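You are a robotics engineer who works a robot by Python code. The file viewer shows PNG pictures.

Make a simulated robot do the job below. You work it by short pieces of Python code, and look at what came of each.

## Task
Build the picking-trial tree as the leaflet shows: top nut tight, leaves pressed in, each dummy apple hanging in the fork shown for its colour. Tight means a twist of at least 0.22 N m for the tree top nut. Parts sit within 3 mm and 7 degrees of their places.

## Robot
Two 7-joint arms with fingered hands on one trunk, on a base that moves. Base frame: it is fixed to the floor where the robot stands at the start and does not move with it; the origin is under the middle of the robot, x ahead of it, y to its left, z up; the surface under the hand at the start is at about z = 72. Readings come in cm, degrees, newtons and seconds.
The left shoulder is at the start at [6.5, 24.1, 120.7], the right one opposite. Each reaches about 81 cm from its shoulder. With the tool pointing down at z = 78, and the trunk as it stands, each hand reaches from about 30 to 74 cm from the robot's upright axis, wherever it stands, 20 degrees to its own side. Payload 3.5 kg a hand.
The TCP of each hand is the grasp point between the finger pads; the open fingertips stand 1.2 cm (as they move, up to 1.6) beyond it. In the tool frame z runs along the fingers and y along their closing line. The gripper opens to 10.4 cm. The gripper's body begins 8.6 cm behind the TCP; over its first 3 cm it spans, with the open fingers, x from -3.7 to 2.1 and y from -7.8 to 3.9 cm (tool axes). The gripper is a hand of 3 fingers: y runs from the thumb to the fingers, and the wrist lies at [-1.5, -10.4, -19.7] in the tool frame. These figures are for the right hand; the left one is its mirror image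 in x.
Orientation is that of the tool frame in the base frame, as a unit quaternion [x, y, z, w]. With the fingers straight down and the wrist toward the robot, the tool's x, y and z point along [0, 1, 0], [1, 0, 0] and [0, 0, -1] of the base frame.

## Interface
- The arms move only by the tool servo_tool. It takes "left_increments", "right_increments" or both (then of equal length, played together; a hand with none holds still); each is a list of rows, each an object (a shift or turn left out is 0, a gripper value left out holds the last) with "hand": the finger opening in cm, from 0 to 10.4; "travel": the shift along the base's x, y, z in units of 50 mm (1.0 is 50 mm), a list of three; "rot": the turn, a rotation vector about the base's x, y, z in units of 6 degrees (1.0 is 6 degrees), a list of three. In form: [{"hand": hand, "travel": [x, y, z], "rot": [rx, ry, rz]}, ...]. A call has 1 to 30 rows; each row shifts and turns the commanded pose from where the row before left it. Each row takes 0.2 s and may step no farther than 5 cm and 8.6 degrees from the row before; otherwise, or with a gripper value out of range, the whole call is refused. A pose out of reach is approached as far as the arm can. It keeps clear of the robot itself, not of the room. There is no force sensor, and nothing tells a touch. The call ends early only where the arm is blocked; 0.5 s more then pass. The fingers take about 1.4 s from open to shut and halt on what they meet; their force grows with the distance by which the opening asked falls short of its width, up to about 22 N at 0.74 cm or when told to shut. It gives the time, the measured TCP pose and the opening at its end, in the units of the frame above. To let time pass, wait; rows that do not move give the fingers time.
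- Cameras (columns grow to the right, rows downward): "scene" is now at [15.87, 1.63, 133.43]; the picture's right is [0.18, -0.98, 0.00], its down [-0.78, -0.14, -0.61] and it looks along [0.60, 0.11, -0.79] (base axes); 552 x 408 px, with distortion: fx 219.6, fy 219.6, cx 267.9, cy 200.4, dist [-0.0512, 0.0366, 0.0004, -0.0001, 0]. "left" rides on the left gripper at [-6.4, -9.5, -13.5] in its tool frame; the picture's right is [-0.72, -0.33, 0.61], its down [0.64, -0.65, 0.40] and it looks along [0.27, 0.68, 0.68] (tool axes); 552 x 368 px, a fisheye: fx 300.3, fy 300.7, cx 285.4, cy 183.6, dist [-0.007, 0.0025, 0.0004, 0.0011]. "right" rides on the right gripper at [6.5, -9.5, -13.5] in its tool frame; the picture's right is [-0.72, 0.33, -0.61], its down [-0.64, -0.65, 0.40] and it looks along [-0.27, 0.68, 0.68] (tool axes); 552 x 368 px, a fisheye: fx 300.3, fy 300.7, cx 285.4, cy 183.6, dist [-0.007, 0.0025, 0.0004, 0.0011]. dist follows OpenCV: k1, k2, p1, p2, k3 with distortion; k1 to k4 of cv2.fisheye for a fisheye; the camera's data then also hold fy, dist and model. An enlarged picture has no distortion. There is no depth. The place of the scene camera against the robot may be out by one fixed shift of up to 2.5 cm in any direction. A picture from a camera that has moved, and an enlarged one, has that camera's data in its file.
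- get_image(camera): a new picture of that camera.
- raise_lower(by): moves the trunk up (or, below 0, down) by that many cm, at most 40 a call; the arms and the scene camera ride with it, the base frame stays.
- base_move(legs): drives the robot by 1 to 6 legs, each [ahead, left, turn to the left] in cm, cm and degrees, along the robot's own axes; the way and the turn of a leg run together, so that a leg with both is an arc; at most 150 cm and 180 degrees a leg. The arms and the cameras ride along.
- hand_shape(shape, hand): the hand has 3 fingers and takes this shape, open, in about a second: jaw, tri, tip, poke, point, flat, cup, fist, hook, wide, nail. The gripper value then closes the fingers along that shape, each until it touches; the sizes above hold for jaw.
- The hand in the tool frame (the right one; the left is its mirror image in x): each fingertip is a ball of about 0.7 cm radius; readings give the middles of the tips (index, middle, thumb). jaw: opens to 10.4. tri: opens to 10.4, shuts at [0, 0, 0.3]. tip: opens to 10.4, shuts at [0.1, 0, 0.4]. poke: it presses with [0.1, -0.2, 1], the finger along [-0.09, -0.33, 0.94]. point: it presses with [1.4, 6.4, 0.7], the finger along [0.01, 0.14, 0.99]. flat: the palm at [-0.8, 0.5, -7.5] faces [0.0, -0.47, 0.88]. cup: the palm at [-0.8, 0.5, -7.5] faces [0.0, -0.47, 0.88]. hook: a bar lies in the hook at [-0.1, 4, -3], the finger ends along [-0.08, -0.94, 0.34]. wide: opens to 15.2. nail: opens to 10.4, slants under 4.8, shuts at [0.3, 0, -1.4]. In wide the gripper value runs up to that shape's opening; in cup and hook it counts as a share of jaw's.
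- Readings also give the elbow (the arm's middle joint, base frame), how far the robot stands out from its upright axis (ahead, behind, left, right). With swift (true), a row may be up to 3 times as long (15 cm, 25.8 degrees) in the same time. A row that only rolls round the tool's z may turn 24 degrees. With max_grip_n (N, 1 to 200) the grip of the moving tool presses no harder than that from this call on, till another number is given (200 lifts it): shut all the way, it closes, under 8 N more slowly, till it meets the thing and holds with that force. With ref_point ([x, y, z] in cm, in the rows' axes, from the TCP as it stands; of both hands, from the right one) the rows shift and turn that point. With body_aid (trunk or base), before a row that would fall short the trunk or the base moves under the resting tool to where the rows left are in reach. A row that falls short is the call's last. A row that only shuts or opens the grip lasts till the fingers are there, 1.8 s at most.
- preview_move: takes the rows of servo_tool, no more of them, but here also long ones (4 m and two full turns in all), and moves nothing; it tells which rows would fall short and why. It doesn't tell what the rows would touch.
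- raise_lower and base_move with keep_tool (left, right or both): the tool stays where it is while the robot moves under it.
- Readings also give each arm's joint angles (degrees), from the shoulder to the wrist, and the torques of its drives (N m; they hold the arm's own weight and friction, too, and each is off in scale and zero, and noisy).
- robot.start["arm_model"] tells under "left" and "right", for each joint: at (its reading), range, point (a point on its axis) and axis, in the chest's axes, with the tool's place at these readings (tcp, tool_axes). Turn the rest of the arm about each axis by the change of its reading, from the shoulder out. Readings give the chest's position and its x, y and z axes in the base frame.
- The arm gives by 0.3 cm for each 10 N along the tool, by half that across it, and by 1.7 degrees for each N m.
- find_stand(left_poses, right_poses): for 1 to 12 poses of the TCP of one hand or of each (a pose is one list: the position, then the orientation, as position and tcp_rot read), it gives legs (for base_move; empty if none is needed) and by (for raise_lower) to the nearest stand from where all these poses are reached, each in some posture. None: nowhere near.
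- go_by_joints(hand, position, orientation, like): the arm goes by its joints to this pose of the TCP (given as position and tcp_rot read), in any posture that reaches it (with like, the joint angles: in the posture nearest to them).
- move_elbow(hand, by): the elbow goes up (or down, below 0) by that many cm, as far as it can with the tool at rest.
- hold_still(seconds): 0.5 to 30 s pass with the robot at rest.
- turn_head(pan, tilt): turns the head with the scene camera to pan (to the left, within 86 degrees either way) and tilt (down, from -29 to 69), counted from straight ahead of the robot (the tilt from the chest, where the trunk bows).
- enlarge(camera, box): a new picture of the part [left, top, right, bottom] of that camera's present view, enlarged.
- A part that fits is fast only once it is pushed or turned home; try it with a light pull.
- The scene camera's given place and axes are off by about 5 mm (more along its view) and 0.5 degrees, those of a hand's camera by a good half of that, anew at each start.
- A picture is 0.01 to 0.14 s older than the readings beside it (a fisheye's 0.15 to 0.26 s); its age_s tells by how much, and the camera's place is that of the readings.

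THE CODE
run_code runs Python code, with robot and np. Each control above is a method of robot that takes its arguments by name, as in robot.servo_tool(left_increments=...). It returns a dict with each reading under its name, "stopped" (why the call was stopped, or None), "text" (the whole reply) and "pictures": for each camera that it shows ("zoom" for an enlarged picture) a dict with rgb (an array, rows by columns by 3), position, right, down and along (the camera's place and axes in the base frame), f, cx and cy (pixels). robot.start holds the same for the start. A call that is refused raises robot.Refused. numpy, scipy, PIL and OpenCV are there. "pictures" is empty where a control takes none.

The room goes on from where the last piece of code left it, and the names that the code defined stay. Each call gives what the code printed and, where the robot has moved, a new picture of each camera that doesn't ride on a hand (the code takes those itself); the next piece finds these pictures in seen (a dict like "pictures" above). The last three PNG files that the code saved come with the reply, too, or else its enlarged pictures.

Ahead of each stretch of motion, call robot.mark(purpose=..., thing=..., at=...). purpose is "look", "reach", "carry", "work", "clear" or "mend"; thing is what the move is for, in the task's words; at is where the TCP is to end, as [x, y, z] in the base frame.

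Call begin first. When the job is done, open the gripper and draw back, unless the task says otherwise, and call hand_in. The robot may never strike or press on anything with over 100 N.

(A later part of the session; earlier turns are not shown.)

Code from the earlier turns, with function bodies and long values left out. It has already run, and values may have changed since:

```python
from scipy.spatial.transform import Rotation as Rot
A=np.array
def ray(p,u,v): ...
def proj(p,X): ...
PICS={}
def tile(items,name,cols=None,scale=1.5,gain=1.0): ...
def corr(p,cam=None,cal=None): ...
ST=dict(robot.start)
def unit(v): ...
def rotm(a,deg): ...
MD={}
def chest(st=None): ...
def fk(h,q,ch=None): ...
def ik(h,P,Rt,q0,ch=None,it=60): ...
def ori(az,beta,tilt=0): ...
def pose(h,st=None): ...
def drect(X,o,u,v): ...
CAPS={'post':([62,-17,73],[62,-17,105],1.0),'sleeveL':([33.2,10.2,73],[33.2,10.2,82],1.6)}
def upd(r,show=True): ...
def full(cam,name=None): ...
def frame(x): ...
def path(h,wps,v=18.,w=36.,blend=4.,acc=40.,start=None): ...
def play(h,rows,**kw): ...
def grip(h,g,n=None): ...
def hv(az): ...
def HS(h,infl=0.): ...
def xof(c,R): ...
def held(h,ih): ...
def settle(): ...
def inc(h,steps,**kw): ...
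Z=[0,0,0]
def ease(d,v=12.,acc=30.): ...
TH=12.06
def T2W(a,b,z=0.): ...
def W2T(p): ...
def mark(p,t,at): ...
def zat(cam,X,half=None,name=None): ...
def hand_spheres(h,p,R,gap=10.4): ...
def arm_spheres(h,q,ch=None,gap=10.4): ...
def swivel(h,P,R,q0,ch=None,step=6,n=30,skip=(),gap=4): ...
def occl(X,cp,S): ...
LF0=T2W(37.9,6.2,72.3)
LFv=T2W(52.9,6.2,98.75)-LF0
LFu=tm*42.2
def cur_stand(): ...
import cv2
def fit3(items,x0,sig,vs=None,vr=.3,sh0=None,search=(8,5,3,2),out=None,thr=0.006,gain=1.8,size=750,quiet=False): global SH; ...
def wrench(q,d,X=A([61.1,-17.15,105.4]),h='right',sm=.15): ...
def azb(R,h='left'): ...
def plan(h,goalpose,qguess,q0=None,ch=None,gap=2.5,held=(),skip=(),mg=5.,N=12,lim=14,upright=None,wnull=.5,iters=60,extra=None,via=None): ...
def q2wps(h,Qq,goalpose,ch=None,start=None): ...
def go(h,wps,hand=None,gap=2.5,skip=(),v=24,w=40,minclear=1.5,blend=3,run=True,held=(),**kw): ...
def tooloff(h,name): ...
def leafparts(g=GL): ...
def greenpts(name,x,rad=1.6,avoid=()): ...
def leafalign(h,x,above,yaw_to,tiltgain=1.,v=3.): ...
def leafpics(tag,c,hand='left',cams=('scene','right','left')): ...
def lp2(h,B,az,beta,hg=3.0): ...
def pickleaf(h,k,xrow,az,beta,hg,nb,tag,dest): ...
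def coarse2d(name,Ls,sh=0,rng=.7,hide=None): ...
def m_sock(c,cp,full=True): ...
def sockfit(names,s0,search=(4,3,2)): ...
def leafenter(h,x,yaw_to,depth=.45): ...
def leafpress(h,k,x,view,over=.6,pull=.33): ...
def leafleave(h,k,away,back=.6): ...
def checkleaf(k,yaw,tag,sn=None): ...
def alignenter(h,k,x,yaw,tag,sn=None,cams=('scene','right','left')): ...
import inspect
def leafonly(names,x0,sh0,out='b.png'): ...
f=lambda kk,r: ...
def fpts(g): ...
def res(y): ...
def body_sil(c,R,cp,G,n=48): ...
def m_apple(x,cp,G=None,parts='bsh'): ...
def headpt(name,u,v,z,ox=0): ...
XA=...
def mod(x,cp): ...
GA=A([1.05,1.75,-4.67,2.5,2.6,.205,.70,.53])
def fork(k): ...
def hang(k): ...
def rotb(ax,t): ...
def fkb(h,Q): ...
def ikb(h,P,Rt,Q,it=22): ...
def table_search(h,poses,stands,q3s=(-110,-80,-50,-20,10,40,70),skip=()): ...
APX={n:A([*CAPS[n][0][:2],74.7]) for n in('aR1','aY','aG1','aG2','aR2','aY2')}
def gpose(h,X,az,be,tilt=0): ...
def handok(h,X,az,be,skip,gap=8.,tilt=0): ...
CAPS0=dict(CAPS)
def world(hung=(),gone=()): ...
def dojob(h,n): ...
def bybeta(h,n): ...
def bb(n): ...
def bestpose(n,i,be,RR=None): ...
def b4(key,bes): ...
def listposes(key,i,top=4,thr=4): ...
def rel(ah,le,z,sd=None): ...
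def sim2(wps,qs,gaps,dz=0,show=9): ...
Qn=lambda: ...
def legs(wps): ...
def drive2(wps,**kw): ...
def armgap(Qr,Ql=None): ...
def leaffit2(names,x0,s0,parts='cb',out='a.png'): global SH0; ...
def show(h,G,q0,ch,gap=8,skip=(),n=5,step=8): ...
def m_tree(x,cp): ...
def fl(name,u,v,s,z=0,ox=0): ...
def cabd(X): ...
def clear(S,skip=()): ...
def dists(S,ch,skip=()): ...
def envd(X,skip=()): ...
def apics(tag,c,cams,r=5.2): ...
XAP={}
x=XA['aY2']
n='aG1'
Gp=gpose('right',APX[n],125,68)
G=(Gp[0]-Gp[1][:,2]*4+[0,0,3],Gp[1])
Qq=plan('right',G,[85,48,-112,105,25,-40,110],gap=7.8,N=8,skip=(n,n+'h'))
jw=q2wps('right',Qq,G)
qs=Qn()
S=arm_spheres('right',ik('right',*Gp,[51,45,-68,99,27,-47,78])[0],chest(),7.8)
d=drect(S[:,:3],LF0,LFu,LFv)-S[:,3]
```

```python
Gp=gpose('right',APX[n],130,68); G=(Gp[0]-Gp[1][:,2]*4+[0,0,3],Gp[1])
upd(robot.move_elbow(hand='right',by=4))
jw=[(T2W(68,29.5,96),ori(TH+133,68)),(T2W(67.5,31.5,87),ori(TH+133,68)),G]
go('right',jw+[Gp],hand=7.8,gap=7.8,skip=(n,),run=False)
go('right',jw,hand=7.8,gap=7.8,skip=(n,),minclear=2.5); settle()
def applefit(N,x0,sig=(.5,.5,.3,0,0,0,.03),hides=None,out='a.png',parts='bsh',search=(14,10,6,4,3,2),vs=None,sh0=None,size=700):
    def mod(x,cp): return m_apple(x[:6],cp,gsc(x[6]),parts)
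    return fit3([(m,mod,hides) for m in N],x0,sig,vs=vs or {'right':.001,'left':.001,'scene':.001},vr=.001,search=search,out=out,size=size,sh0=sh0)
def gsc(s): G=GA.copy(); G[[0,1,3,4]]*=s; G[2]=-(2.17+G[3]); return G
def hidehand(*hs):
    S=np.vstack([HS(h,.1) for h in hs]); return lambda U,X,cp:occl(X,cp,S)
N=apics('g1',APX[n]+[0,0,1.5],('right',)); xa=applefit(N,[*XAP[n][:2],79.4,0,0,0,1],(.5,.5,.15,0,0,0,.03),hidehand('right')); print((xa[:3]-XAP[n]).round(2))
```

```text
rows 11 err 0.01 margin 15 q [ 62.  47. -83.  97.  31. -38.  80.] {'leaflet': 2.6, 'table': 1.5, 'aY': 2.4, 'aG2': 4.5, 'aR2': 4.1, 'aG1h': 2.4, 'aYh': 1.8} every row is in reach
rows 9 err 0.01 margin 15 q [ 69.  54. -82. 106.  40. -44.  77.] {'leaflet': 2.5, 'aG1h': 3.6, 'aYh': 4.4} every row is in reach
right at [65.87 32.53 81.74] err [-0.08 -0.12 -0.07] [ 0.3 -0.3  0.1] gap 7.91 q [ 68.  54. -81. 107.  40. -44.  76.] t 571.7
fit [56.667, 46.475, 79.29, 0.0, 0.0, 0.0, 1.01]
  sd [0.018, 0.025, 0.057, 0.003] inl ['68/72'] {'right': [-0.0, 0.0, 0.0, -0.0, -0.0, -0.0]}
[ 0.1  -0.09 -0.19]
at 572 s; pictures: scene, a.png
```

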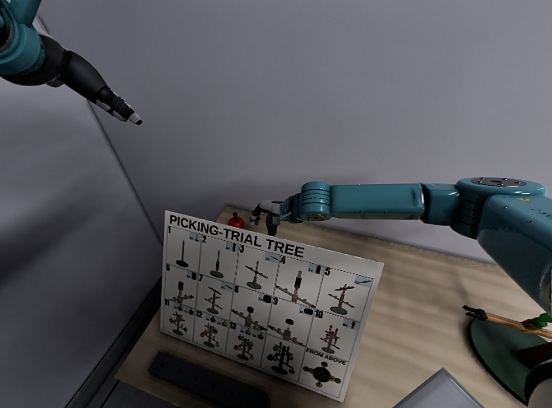

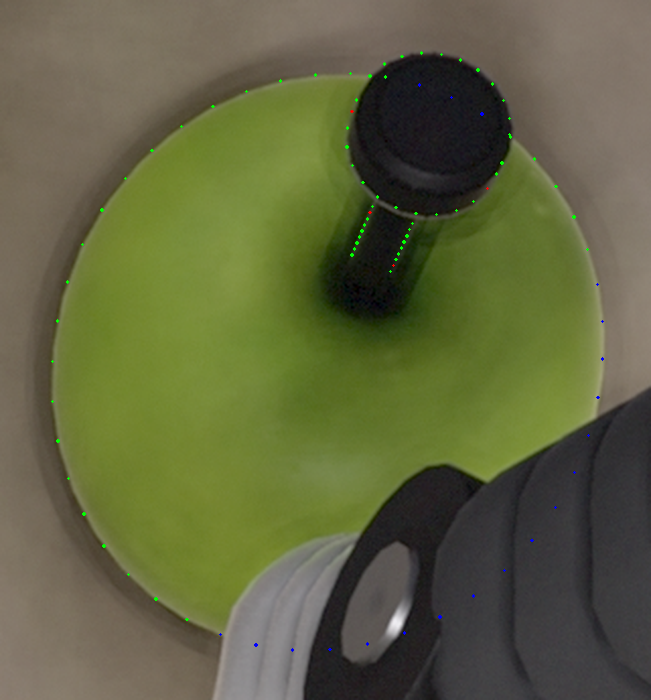

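```python
def pickapple(h,n,xa,az,be,pic,dest,word,lift=([0,0,1.],[0,0,2.5],[0,0,3.5]),force=10):
    s=1 if h=='right' else -1; p,R=pose(h); ctr=xa[:3]+[0,0,gsc(xa[6])[2]]; ctr[2]=.5*(ctr[2]+74.72); tgt=ctr-R@A([-.2*s,0,0.]); d=tgt-(p+tooloff(h,pic))/2
    inc(h,ease(d,12)); settle()
    N=apics(n+'p',ctr+[0,0,1.5],(h,)); xb=applefit(N,xa,(.3,.3,.1,0,0,0,.005),hidehand(h),out='b.png',search=(10,6,4,3,2))
    p,R=pose(h); c2=xb[:3]+[0,0,gsc(xb[6])[2]]; e=R.T@(c2-tooloff(h,N[0]))-A([-.2*s,0,0.]); print('grasp error',e.round(2))
    if np.abs(e).max()>.8: raise RuntimeError('check')
    if np.abs(e).max()>.3: inc(h,[(R@e*.9,Z,1)]); e*=.1
    ih=(A([-.2*s,0,0.])+e-R.T@[0,0,gsc(xb[6])[2]],R.T.copy())
    grip(h,0,force)
    for C_ in(CAPS,CAPS0): C_.pop(n,None); C_.pop(n+'h',None)
    mark('carry',word,dest); inc(h,[(l,Z,1) for l in lift]); settle()
    p,R=pose(h); N=apics(n+'q',p+[0,0,1.5],(h,)); off=tooloff(h,N[0]); xg=xof(off+R@ih[0],R@ih[1])
    xl=applefit(N,[*xg,xb[6]],(.2,.2,.2,5,5,0,.003),hidehand(h),out='a.png',search=(14,10,6,4,3,2))
    ih=(R.T@(xl[:3]-off),R.T@frame(xl)[1]); print('in hand',ih[0].round(2),'tilt',xl[3:5].round(1),'gap',ST[h+'_finger_gap']); return ih,xb[6]
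IHr,sG=pickapple('right',n,xa,130,68,N[0],hang('lonR')-[0,0,4.7],'green dummy apple')
```

```text
right at [56.63 46.6  74.7 ] gap 7.91 tq [10.7, 3.17, 6.13, 2.36, -0.39, 0.7, 0.02]
fit [56.711, 46.576, 79.33, 0.0, 0.0, 0.0, 1.009]
  sd [0.022, 0.022, 0.037, 0.004] inl ['54/71'] {'right': [-0.0, -0.0, -0.0, -0.0, -0.0, -0.0]}
grasp error [ 0.14 -0.05  0.1 ]
gap 5.32 [[0.55, 3.3, 0.34], [-1.11, 3.06, 0.42], [-0.02, -3.65, 0.24]] p [56.66 46.59 74.7 ]
right at [56.53 46.5  81.92] gap 4.66 tq [11.78, 3.15, 6.73, 2.33, -0.34, 0.82, 0.08]
fit [56.732, 46.252, 86.524, -0.305, 7.175, 0.028, 1.009]
  sd [0.044, 0.038, 0.061, 0.205, 0.362, 0.003] inl ['29/46'] {'right': [-0.0, 0.0, -0.0, -0.0, -0.0, 0.0]}
in hand [ 1.45 -0.13 -4.5 ] tilt [-0.3  7.2] gap 4.63
at 577 s; pictures: scene, b.png, a.png
```

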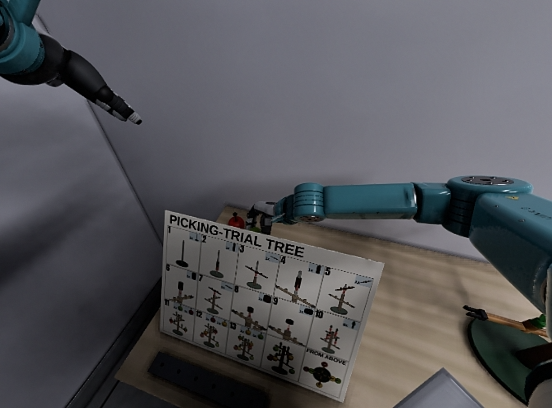

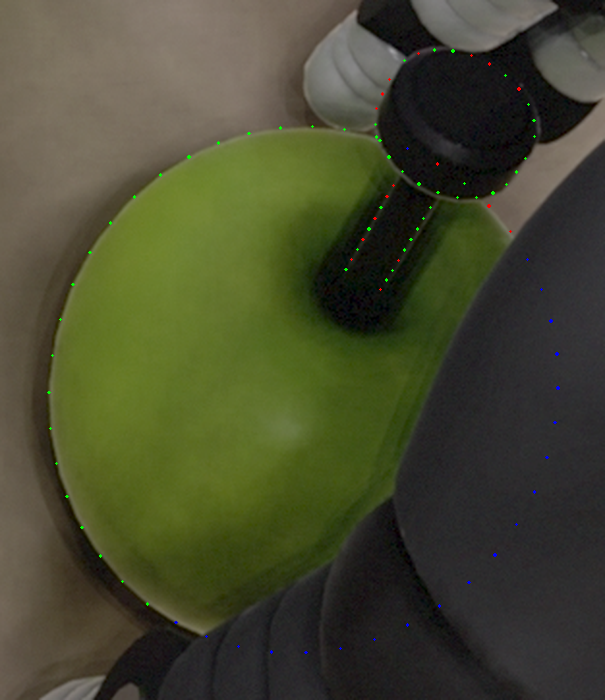

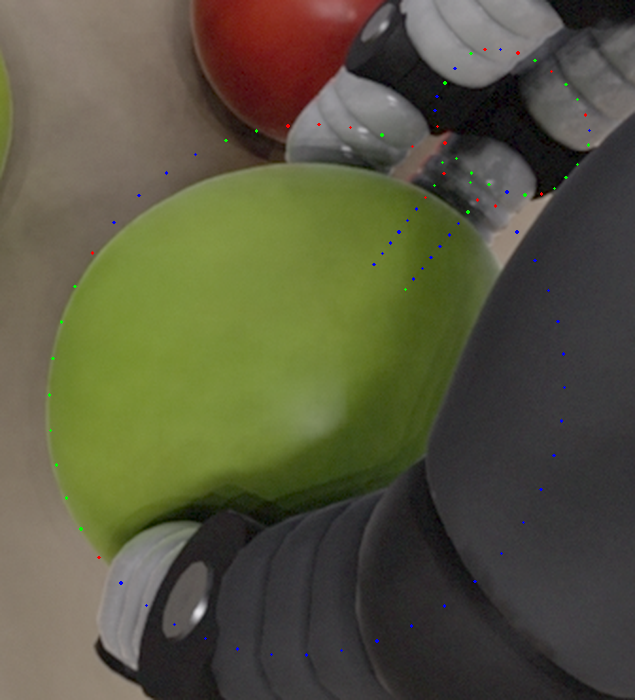

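```python
p,R=pose('right'); print(ST['right_fingertips'],ST['right_finger_gap'])
a=zat('right',p,105,'rR'); b=zat('left',p,50,'lR'); c_=zat('scene',p+[0,0,2],30,'sR'); tile([a,b,c_],'a.png',scale=1.,gain=1.8,cols=3)
```

```text
[[0.68, 2.75, 0.41], [-1.12, 3.02, 0.4], [0.07, -3.28, 0.23]] 4.63
at 577 s; pictures: a.png
```

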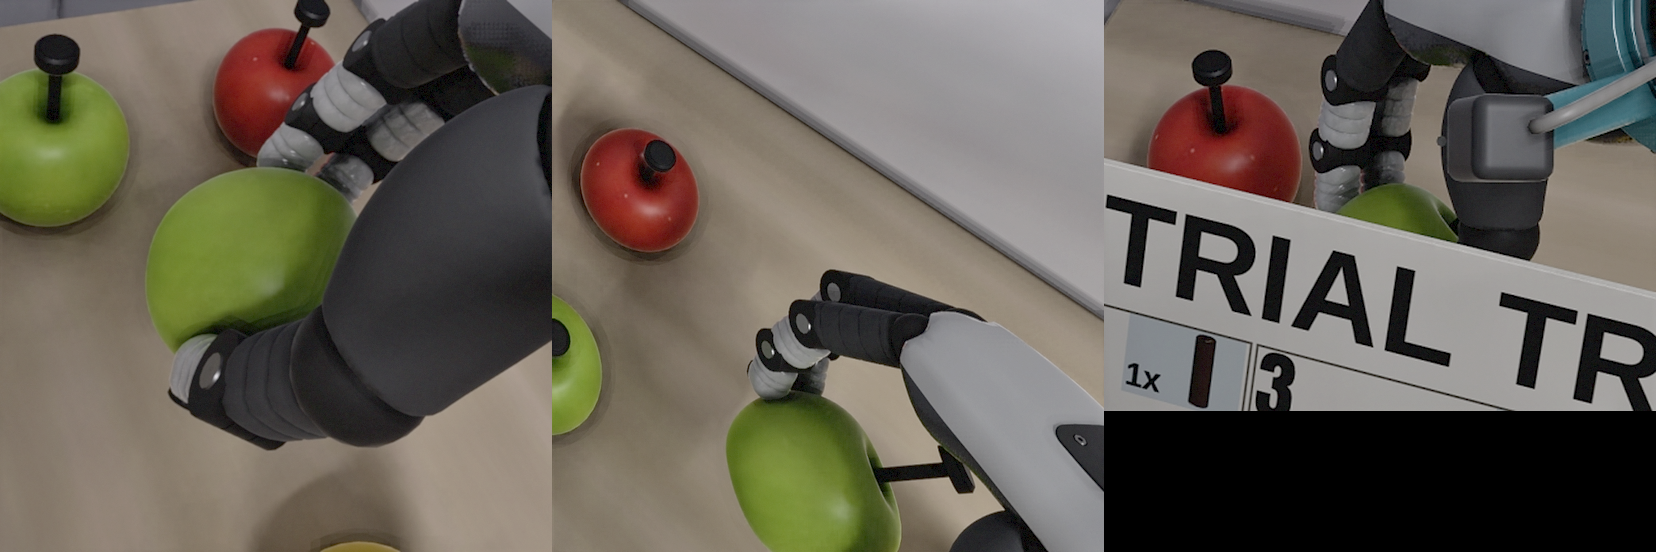

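```python
b=zat('left',p+[0,0,2],62,'lR'); tile([b],'c.png',gain=1.8)
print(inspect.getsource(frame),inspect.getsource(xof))
# start: head from the left picture at the apple's distance
o,d=ray(corr(PICS['lR']),276,276)
best=[]
for az in range(-150,-40,20):
    for ti in(35,55,75):
        z=hv(az)*np.sin(np.radians(ti))+[0,0,np.cos(np.radians(ti))]; Rr=Rot.align_vectors([z],[[0,0,1]])[0].as_matrix(); h_=p+z*4.9
        best.append((az,ti,proj(corr(PICS['lR']),h_)[0].round(0)*1.5))
print(best)
```

```text
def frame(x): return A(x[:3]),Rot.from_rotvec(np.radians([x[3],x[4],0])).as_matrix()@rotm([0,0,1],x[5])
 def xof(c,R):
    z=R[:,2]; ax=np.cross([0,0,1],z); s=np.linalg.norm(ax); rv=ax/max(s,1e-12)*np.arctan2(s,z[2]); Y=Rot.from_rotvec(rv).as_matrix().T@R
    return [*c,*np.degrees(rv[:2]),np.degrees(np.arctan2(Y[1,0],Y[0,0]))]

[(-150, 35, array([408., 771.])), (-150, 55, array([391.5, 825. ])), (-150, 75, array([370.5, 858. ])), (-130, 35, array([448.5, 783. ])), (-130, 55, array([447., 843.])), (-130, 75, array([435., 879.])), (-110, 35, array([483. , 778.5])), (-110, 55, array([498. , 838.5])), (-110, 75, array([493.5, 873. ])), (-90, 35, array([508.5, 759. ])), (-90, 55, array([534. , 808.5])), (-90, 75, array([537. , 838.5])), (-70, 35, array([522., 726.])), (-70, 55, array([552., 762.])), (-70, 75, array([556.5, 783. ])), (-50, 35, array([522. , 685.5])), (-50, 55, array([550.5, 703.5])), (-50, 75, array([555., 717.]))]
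at 577 s; pictures: c.png
```

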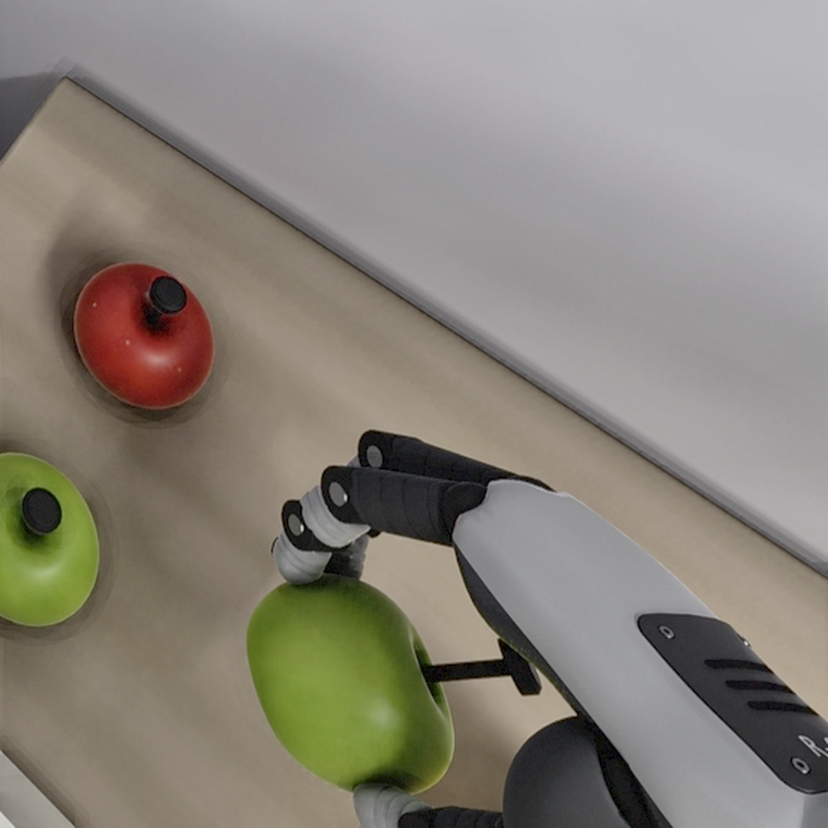

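```python
out=[]
for ti in(40,50,60,70):
    z=hv(-42)*np.sin(np.radians(ti))+[0,0,np.cos(np.radians(ti))]; Rr=Rot.align_vectors([z],[[0,0,1]])[0].as_matrix()
    xg=xof(p+z*4.7+[-.2,0,0],Rr)
    xl=fit3([('lR',lambda x,cp:m_apple(x[:6],cp,gsc(x[6])),None),('rR',lambda x,cp:m_apple(x[:6],cp,gsc(x[6]),'b'),hidehand('right'))],[*xg,1.01],(.6,.6,.6,15,15,0,.003),vs={'left':.15,'right':.001},vr=.001,search=(20,14,10,6,4,3,2),out='a.png' if ti==50 else None,size=600); out.append(xl)
xl=out[1]; c,Ra=frame(xl); ctr=c+Ra[:,2]*gsc(1.01)[2]; off=tooloff('right','rR'); print('centre in tool',R.T@(ctr-off),'axis in tool',R.T@Ra[:,2],'tilt',np.degrees(np.arccos(Ra[2,2])))
print('tips in apple frame',((off+A(ST['right_fingertips'])@R.T-ctr)@Ra).round(2))
```

```text
fit [59.726, 44.39, 83.407, 31.006, 46.993, -0.0, 1.006]
  sd [0.044, 0.043, 0.086, 0.366, 0.679, 0.003] inl ['56/92', '23/28'] {'left': [0.14, 0.06, 0.18, -0.0, -0.0, 0.0], 'right': [-0.0, -0.0, -0.0, 0.0, 0.0, -0.0]}
fit [59.564, 44.282, 83.963, 30.549, 45.834, 0.0, 1.005]
  sd [0.044, 0.043, 0.085, 0.365, 0.709, 0.003] inl ['55/91', '15/25'] {'left': [0.12, -0.11, 0.37, -0.0, -0.0, 0.0], 'right': [-0.0, 0.0, -0.0, 0.0, -0.0, -0.0]}
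fit [59.451, 43.695, 83.766, 41.213, 47.076, 0.0, 1.011]
  sd [0.067, 0.082, 0.149, 0.934, 1.392, 0.003] inl ['44/64', '7/16'] {'left': [0.2, -0.26, 0.01, -0.0, -0.0, 0.0], 'right': [-0.0, 0.0, 0.0, 0.0, 0.0, -0.0]}
fit [59.637, 44.233, 84.144, 39.588, 54.649, -0.0, 1.008]
  sd [0.05, 0.047, 0.11, 0.619, 0.993, 0.003] inl ['48/69', '7/13'] {'left': [0.2, -0.06, 0.16, 0.0, 0.0, -0.0], 'right': [-0.0, 0.0, -0.0, -0.0, -0.0, 0.0]}
centre in tool [-0.16 -0.25  0.51] axis in tool [-0.54  0.06 -0.84] tilt 55.081889870241575
tips in apple frame [[ 1.15  2.89 -0.18]
 [ 2.5   2.18  0.82]
 [-2.05 -2.26 -0.07]]
at 577 s; pictures: a.png
```

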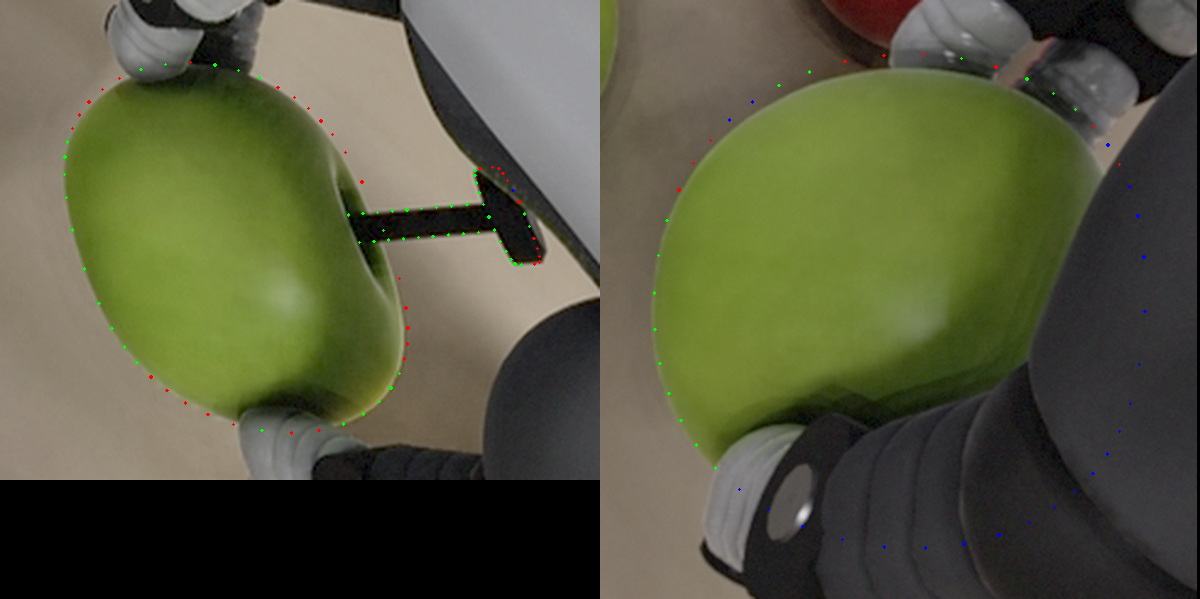

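```python
a0=zat('left',p+[0,0,-1],40,'lR0'); b0=zat('right',p,80,'rR0')
upd(robot.hold_still(seconds=1.0)); print(ST['right_fingertips'],ST['right_finger_gap'])
a1=zat('left',p+[0,0,-1],40,'lR1'); b1=zat('right',p,80,'rR1'); tile([a0,a1,b0,b1],'a.png',cols=2,scale=1.2,gain=1.8)
```

```text
[[0.68, 2.75, 0.41], [-1.12, 3.02, 0.4], [0.07, -3.28, 0.23]] 4.63
at 578 s; pictures: scene, a.png
```

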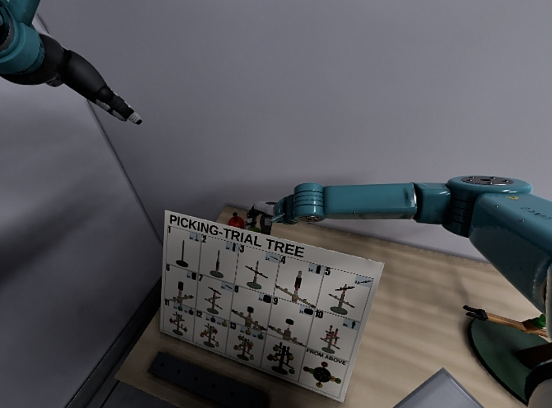

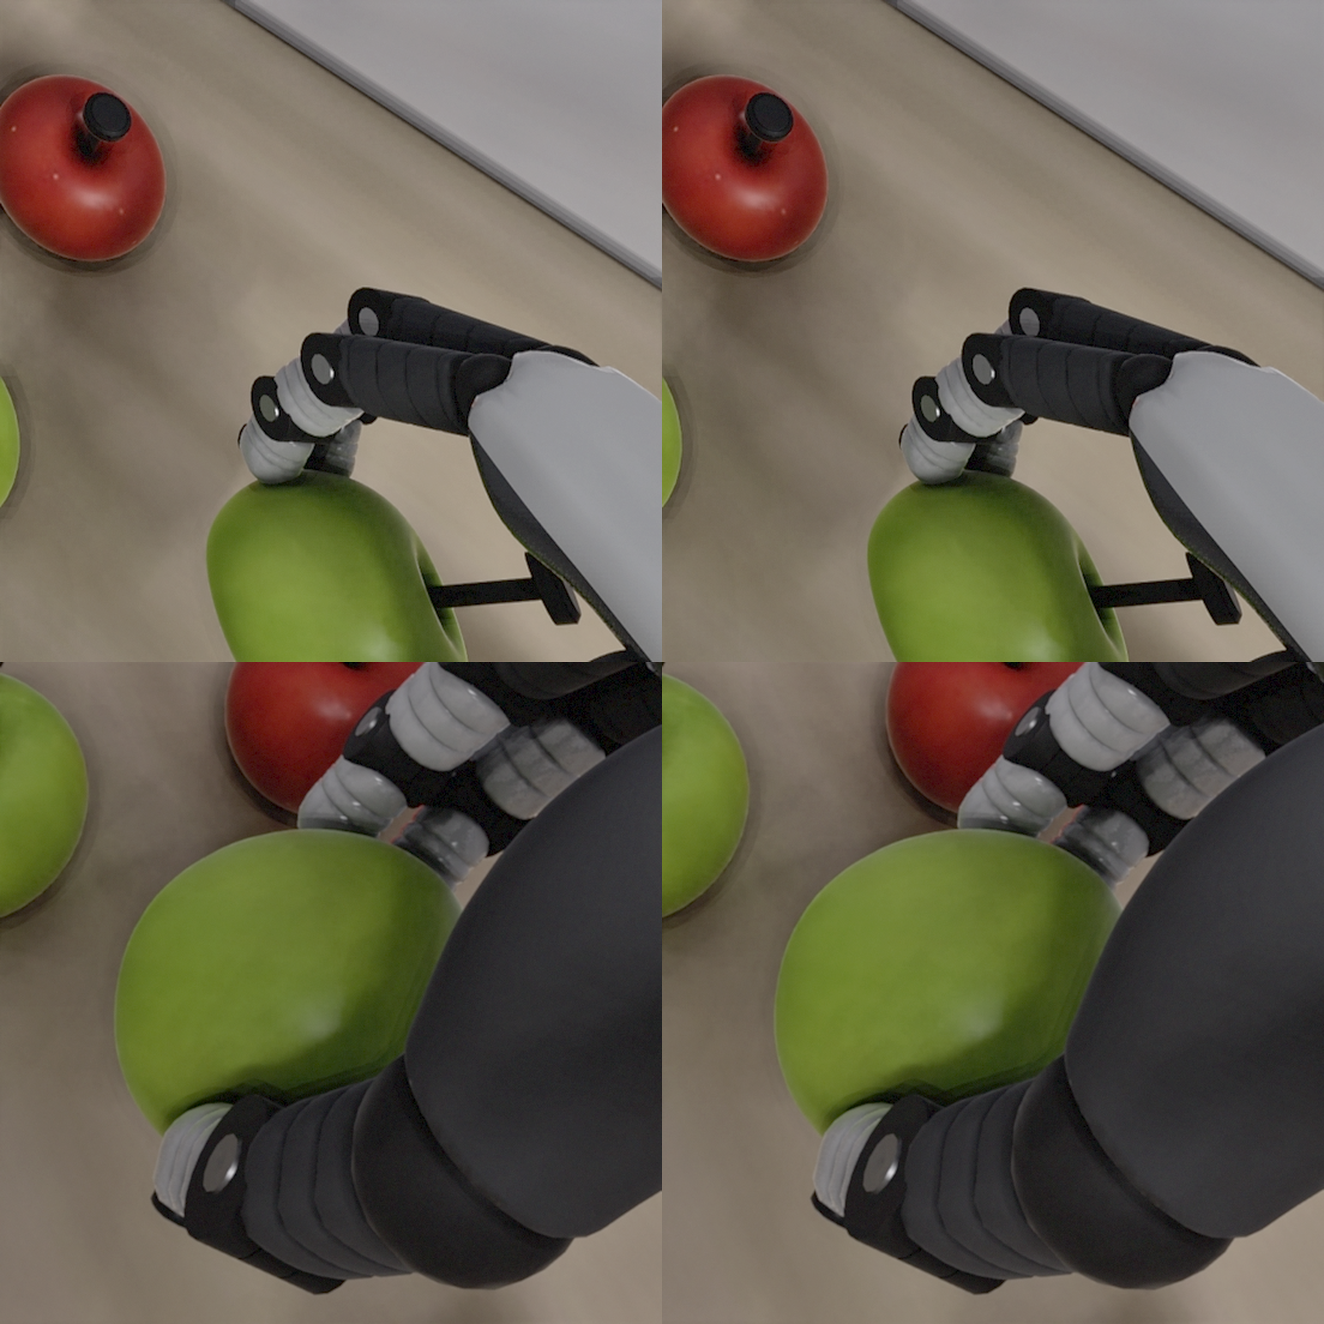

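```python
IHr=(R.T@(xl[:3]-off),R.T@Ra); zc=gsc(1.01)[2]; print(IHr[0],IHr[1][:,2])
def apose(h,ih,X,az,lean=0):
    """hand pose that puts the held apple's origin at X, stem up (or leaning by lean towards az+180), closing line to the right (left hand: left) of az"""
    u=ih[1][:,2]; y=unit(A([0,1.,0])-u*u[1]); s=1 if h=='right' else -1; yw=s*hv(az+TH-90); uw=rotm(yw,lean*s)@A([0,0,1.])
    R=np.stack([yw,uw,np.cross(yw,uw)],1)@np.stack([y,u,np.cross(y,u)],1).T
    return A(X,float)-R@ih[0],R
STS4=[(13.5,b_,t_,-5) for b_ in(4,10,16) for t_ in(-36,-25,-10,10,30,42)]
L=[]
for lean in(0,15):
    for az in range(-180,180,15):
        G_=apose('right',IHr,hang('lonR')+[0,0,.4],az,lean); S=hand_spheres('right',*G_,6.5); c=(envd(S[:,:3])-S[:,3]).min()
        if c>.5: L.append((az,lean,round(c,1)))
print(L,azb(apose('right',IHr,hang('lonR'),0,0)[1],'right'),azb(apose('right',IHr,hang('lonR'),0,15)[1],'right'))
def table_search2(h,poses,stands,q3s,wr):
    global ikb
    ik0=ikb; out=[]
    for w in wr:
        def ikw(h,P,Rt,Q,it=26,w=w): Q=Q.copy(); Q[:,4:]=w; return ik0(h,P,Rt,Q,it)
        ikb=ikw
        try: out.append(table_search(h,poses,stands,q3s))
        finally: ikb=ik0
    S=np.stack([o[0] for o in out]); Q=np.stack([o[1] for o in out]); j=S.argmax(0); return S.max(0),np.take_along_axis(Q,j[None,...,None],0)[0]
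S,QB=table_search2('right',[apose('right',IHr,hang('lonR'),az,le) for az,le,_ in L],STS4,(-125,-100,-75,-50,-25,0,30,60),([70,-65,0],[130,-60,-100],[0,-60,100],[-60,60,60],[60,60,-60]))
for i,sd in enumerate(STS4):
    print(sd,[(L[j][:2],round(S[i,j],1),QB[i,j].round(0).astype(int).tolist()) for j in np.argsort(-S[i])[:2] if S[i,j]>3])
```

```text
[-2.71  0.04 -3.42] [-0.54  0.06 -0.84]
[(-150, 0, np.float64(0.7)), (-135, 0, np.float64(1.3)), (-120, 0, np.float64(1.4)), (-105, 0, np.float64(1.5)), (-90, 0, np.float64(1.7)), (-75, 0, np.float64(1.9)), (-60, 0, np.float64(1.8)), (-45, 0, np.float64(1.7)), (-30, 0, np.float64(1.6)), (-15, 0, np.float64(0.9)), (-150, 15, np.float64(1.0)), (-135, 15, np.float64(1.4)), (-120, 15, np.float64(1.5)), (-105, 15, np.float64(1.6)), (-90, 15, np.float64(1.7)), (-75, 15, np.float64(1.9)), (-60, 15, np.float64(1.9)), (-45, 15, np.float64(1.8)), (-30, 15, np.float64(1.7)), (-15, 15, np.float64(1.1))] (0, 57, 4) (-1, 72, 3)
(13.5, 4, -36, -5) []
(13.5, 4, -25, -5) []
(13.5, 4, -10, -5) [((-150, 0), np.float64(9.5), [82, 55, -100, 46, -32, 87, 16]), ((-150, 15), np.float64(7.7), [85, 51, -100, 43, -42, 92, 30])]
(13.5, 4, 10, -5) [((-150, 0), np.float64(11.5), [70, 89, -100, 62, -21, 81, 7]), ((-150, 15), np.float64(10.2), [77, 87, -100, 64, -36, 84, 25])]
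(13.5, 4, 30, -5) [((-150, 0), np.float64(7.3), [48, 101, -125, 57, 19, 88, -24]), ((-150, 15), np.float64(7.3), [108, 118, -125, 62, -46, 93, 20])]
(13.5, 4, 42, -5) [((-150, 15), np.float64(5.0), [109, 130, -125, 48, -48, 100, 11]), ((-150, 0), np.float64(3.6), [117, 132, -125, 41, -45, 104, -1])]
(13.5, 10, -36, -5) []
(13.5, 10, -25, -5) []
(13.5, 10, -10, -5) []
(13.5, 10, 10, -5) [((-150, 15), np.float64(6.5), [87, 77, -125, 37, -23, 96, 10]), ((-150, 0), np.float64(5.9), [78, 77, -125, 32, -6, 97, -5])]
(13.5, 10, 30, -5) [((-150, 15), np.float64(3.6), [-51, 79, 0, 24, -15, 104, -4])]
(13.5, 10, 42, -5) []
(13.5, 16, -36, -5) []
(13.5, 16, -25, -5) []
(13.5, 16, -10, -5) []
(13.5, 16, 10, -5) []
(13.5, 16, 30, -5) []
(13.5, 16, 42, -5) []
at 578 s; pictures: none, as the robot has not moved
```

```python
q0=Qn()['right']; out=[]
for a_ in(66,70,74):
  for b_ in(22,27,32,36):
    X=T2W(a_,b_,79.4)
    if min(np.linalg.norm(X[:2]-APX[m][:2]) for m in('aR1','aY','aG2','aR2'))<7.5: continue
    for az in range(120,211,15):
        for lean in(0,8):
            G_=apose('right',IHr,X,az,lean); S=hand_spheres('right',*G_,7.); c=(envd(S[:,:3])-S[:,3]).min()
            if c<1.0: continue
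            q,e=ik('right',*G_,q0); m=MD['right']; mg=min((q-m['rng'][:,0]).min(),(m['rng'][:,1]-q).min())
            if e<.1:
                S=arm_spheres('right',q,chest(),7.); cl=clear(S); cl.pop('table'); kk=min(cl,key=cl.get); out.append((cl[kk],kk,a_,b_,az,lean,round(mg),q.round(0).astype(int).tolist()))
out.sort(key=lambda t:-min(t[0],t[6]/4)); print(q0,*out[:14],sep='\n')
```

```text
[ 69.2  52.1 -82.2 106.7  38.4 -45.4  78.8]
(3.5, 'aR1h', 74, 32, 195, 8, 32, [86, 47, -115, 86, 43, -11, 9])
(3.3, 'aYh', 74, 22, 165, 8, 38, [69, 60, -97, 106, 11, -42, 47])
(3.2, 'aY', 74, 32, 180, 8, 46, [77, 47, -101, 91, 24, -30, 30])
(3.1, 'aY', 74, 22, 150, 8, 38, [70, 55, -96, 106, 10, -58, 59])
(3.1, 'leaflet', 74, 32, 135, 8, 44, [74, 31, -96, 84, 20, -71, 65])
(3.0, 'aY', 74, 32, 150, 8, 50, [74, 37, -97, 90, 17, -60, 57])
(2.9, 'aY', 74, 32, 150, 0, 47, [74, 34, -100, 89, 12, -66, 57])
(2.8, 'aY', 74, 27, 180, 8, 46, [74, 55, -100, 98, 21, -28, 30])
(2.8, 'aY', 74, 32, 165, 8, 49, [74, 43, -98, 92, 18, -45, 45])
(2.7, 'aY', 74, 32, 165, 0, 48, [74, 41, -99, 92, 9, -51, 48])
(2.6, 'aYh', 74, 22, 180, 8, 41, [71, 64, -99, 103, 18, -25, 31])
(2.6, 'aYh', 74, 32, 180, 0, 48, [74, 46, -99, 93, 10, -35, 36])
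(2.3, 'aYh', 74, 22, 165, 0, 37, [68, 58, -98, 107, 1, -49, 50])
(2.2, 'aYh', 74, 22, 150, 0, 38, [70, 52, -99, 106, 5, -65, 59])
at 578 s; pictures: none, as the robot has not moved
```

```python
SP=T2W(74,32,79.35); G=apose('right',IHr,SP+[0,0,1.6],150,0)
def applesph(ih): return A([[*(ih[0]+ih[1]@A([0,0,z])),r] for z,r in((-4.7,2.85),(.25,.8),(-1.2,.3))])
mark('mend','green dummy apple',G[0]-[0,0,1.6])
p,R=pose('right'); Rm=Rot.from_matrix(R)*(Rot.from_matrix(R).inv()*Rot.from_matrix(G[1]))**.6
jw=[(T2W(72,32.5,81),Rm.as_matrix()),G]
go('right',jw,gap=5,held=applesph(IHr),minclear=1.2,v=12,w=35); settle(); print(ST['right_fingertips'])
xg=held('right',IHr); N=apics('g2',A(xg[:3])-[0,0,3],('scene','right','left'),r=6); tile([PICS[m] for m in N],'a.png',cols=3,scale=1.,gain=1.8)
```

```text
rows 10 err 0.02 margin 38 q [  76.   35. -100.   91.   14.  -67.   56.] {'leaflet': 1.6, 'table': 1.3, 'aY': 4.3, 'aR2': 4.4, 'aR2h': 4.7, 'aYh': 4.7} every row is in reach
right at [74.05 32.73 76.35] err [ 0.22  0.38 -0.26] [ 0.  -0.1 -0.2] gap 4.58 q [ 75.  35. -99.  90.  13. -67.  55.] t 580.8
[[0.68, 2.75, 0.41], [-1.12, 3.03, 0.41], [0.11, -3.31, 0.23]]
at 581 s; pictures: scene, a.png
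```

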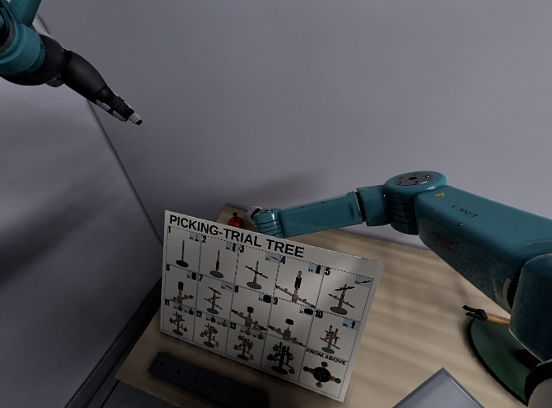

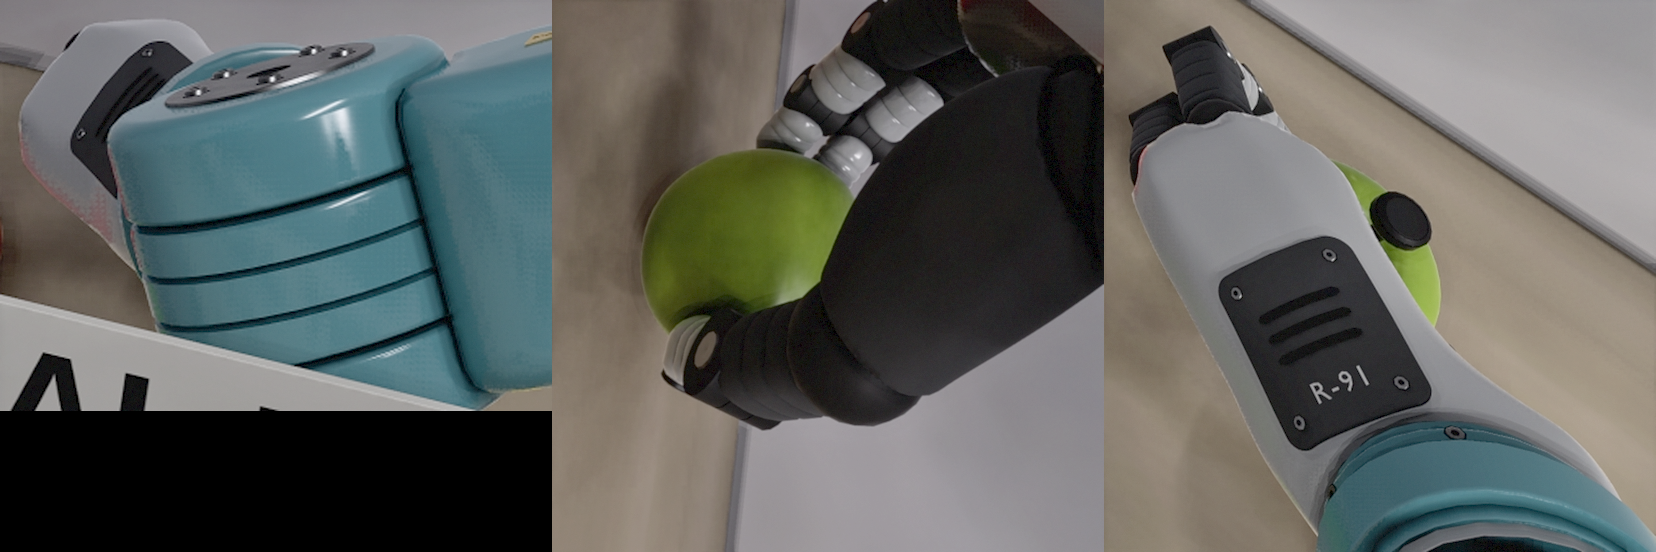

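```python
print(np.round(xg,2))
def colmask(name):
    im=PICS[name]['rgb'].astype(float); mx=im.max(2); mn=im.min(2); teal=(im[...,2]>im[...,0]*1.2); return ((mx-mn)/(mx+5)>.42)&~teal
def notapple(name,r=5):
    m=cv2.dilate(colmask(name).astype(np.uint8),np.ones((2*r+1,2*r+1),np.uint8)); H,W=m.shape
    return lambda U,X,cp:m[np.clip(U[:,1].round().astype(int),0,H-1),np.clip(U[:,0].round().astype(int),0,W-1)]==0
hh=hidehand('right')
xl=fit3([('lg2',lambda x,cp:m_apple(x[:6],cp,gsc(x[6]),'h'),None),('lg2',lambda x,cp:[m_apple(x[:6],cp,gsc(x[6]),'b')[0]],lambda U,X,cp:U[:,0]<310),('rg2',lambda x,cp:m_apple(x[:6],cp,gsc(x[6]),'b'),lambda U,X,cp:(U[:,0]>280)|(U[:,1]>305))],[*xg,1.0],(.4,.4,.4,6,6,0,.01),vs={'left':.25,'right':.001},vr=.001,search=(20,14,10,6,4,3,2),out='a.png',size=500)
```

```text
[65.9  47.14 80.7   0.1   0.11 17.6 ]
fit [66.353, 46.938, 80.601, 1.177, 1.807, 17.597, 0.994]
  sd [0.146, 0.055, 0.078, 0.289, 0.339, 0.008] inl ['24/24', '7/7', '13/21'] {'left': [0.12, -0.05, 0.23, -0.0, -0.0, 0.0], 'right': [-0.0, 0.0, -0.0, 0.0, 0.0, -0.0]}
at 581 s; pictures: a.png
```

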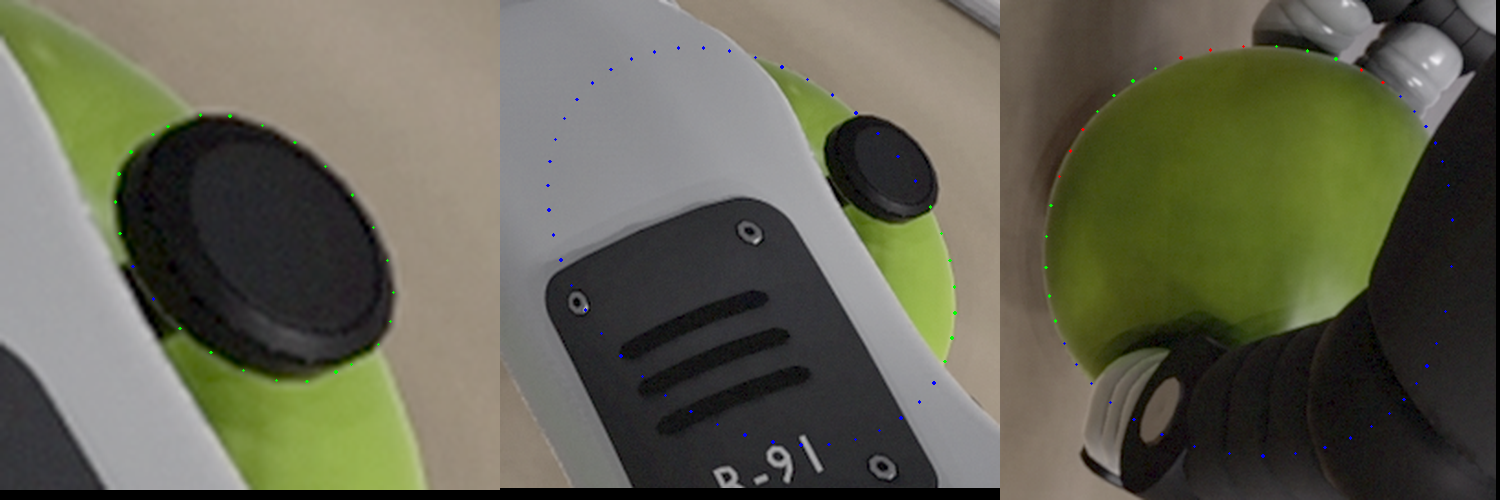

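```python
tb=A(ST['right_joint torques'])
inc('right',[([0,0,-.9],Z,2),([0,0,-.45],Z,2)]); settle(); w=wrench(ST['right_joint angles'],A(ST['right_joint torques'])-tb,X=pose('right')[0],h='right',sm=.1)
a=zat('right',pose('right')[0],90,'rg3'); tile([a],'a.png',gain=2.)
```

```text
right at [65.33 47.42 75.21] gap 4.63 tq [13.45, 0.81, 5.85, 1.36, -0.79, 0.05, 0.04]
[ 0.5   0.78 -1.37  0.02 -0.02  0.05] [1.05 1.19 1.42 0.1  0.09 0.1 ]
at 583 s; pictures: scene, a.png
```

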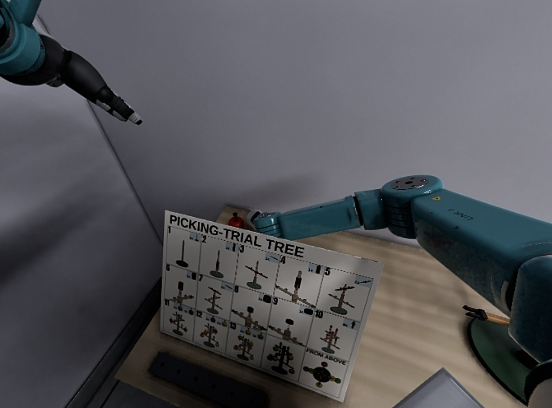

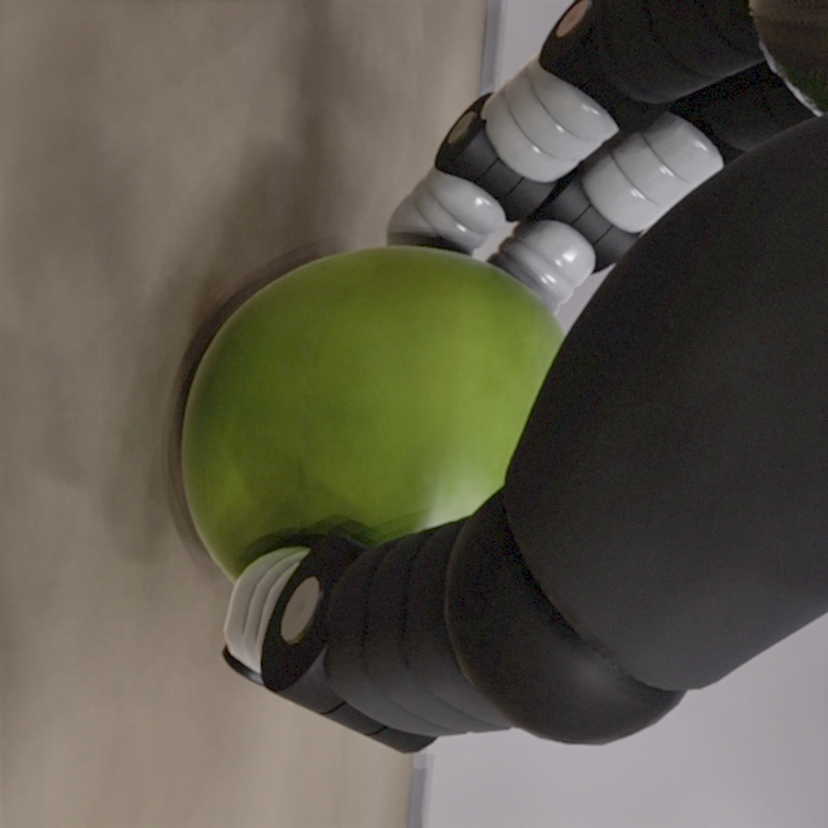

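```python
inc('right',[([0,0,-.25],Z,1)]); w=wrench(ST['right_joint angles'],A(ST['right_joint torques'])-tb,X=pose('right')[0],h='right',sm=.1)
play('right',[dict(hand=5.3,travel=[0,0,0]),dict(hand=5.9,travel=[0,0,0]),dict(hand=6.7,travel=[0,0,0]),dict(hand=7.8)]); settle()
xg=[xl[0],xl[1],79.35,0,0,0]; N=apics('g4',A(xg[:3])-[0,0,3],('right','left'),r=6); tile([PICS[m] for m in N],'a.png',cols=2,scale=1.3,gain=1.8)
```

```text
right at [65.27 47.44 75.05] gap 4.65 tq [11.45, 0.98, 4.19, 1.56, -0.27, 0.08, 0.18]
[-0.26  0.42 -4.89  0.02 -0.07 -0.05] [1.06 1.19 1.42 0.1  0.09 0.11]
at 586 s; pictures: scene, a.png
```

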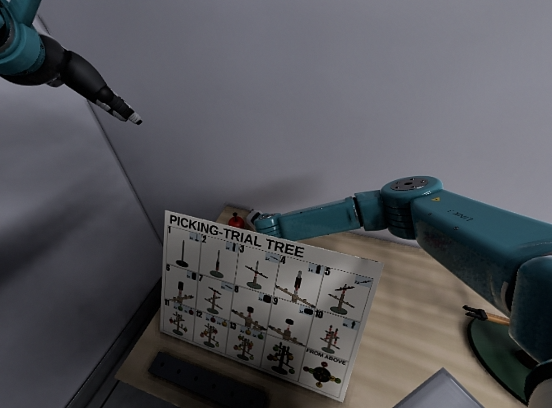

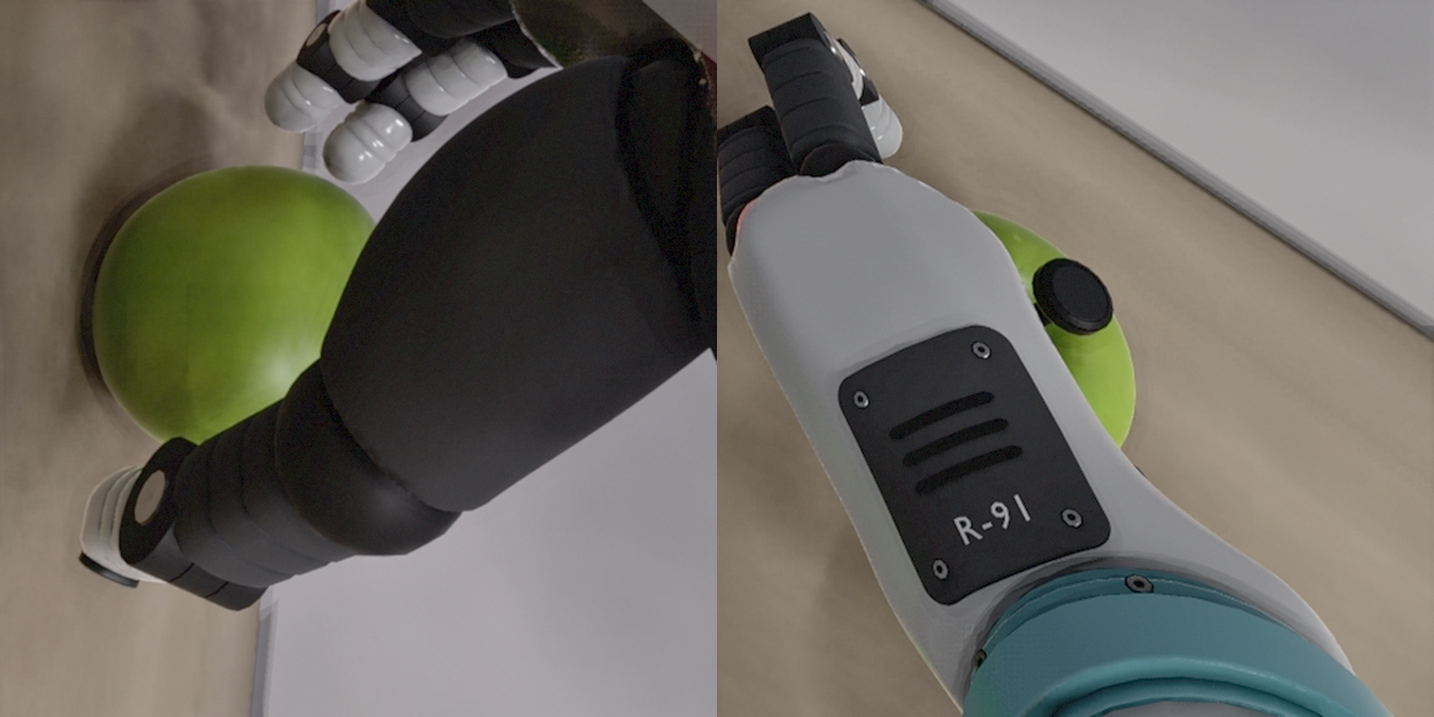

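```python
C_=A([66.05,47.1,74.72]); CAPS['aG1h']=(C_+[0,0,2.3],C_+[0,0,4.8],.75)
G=(C_+[0,0,.9],ori(TH+125,62)); p,R=pose('right'); Rm=(Rot.from_matrix(R)*(Rot.from_matrix(R).inv()*Rot.from_matrix(G[1]))**.45).as_matrix()
go('right',[(C_+[0,0,1.1],Rm),G],gap=7.8,minclear=1.2,w=38); settle()
N=apics('g5',C_+[0,0,1.5],('right','left','scene')); xa=applefit(N[:1],[*C_[:2],79.33,0,0,0,1.009],(.6,.6,.05,0,0,0,.003),hidehand('right'),search=(24,16,10,6,4,3,2),out='b.png'); tile([PICS[m] for m in N],'a.png',cols=3,scale=1.,gain=1.8)
```

```text
rows 12 err 0.02 margin 49 q [ 68.  50. -86.  80.  56. -23.  63.] {'leaflet': 3.5, 'table': 1.5, 'wall': 2.2, 'aY': 2.6, 'aR2': 2.7, 'aR2h': 3.5, 'aYh': 3.8, 'aG1h': 2.2} every row is in reach
right at [74.55 32.29 75.72] err [0.11 0.05 0.1 ] [-0.1 -0.1  0.4] gap 7.65 q [ 68.  50. -87.  80.  57. -22.  62.] t 589.4
fit [66.182, 46.995, 79.354, 0.0, 0.0, 0.0, 1.009]
  sd [0.013, 0.016, 0.025, 0.002] inl ['60/69'] {'right': [-0.0, 0.0, -0.0, -0.0, -0.0, -0.0]}
at 590 s; pictures: scene, b.png, a.png
```

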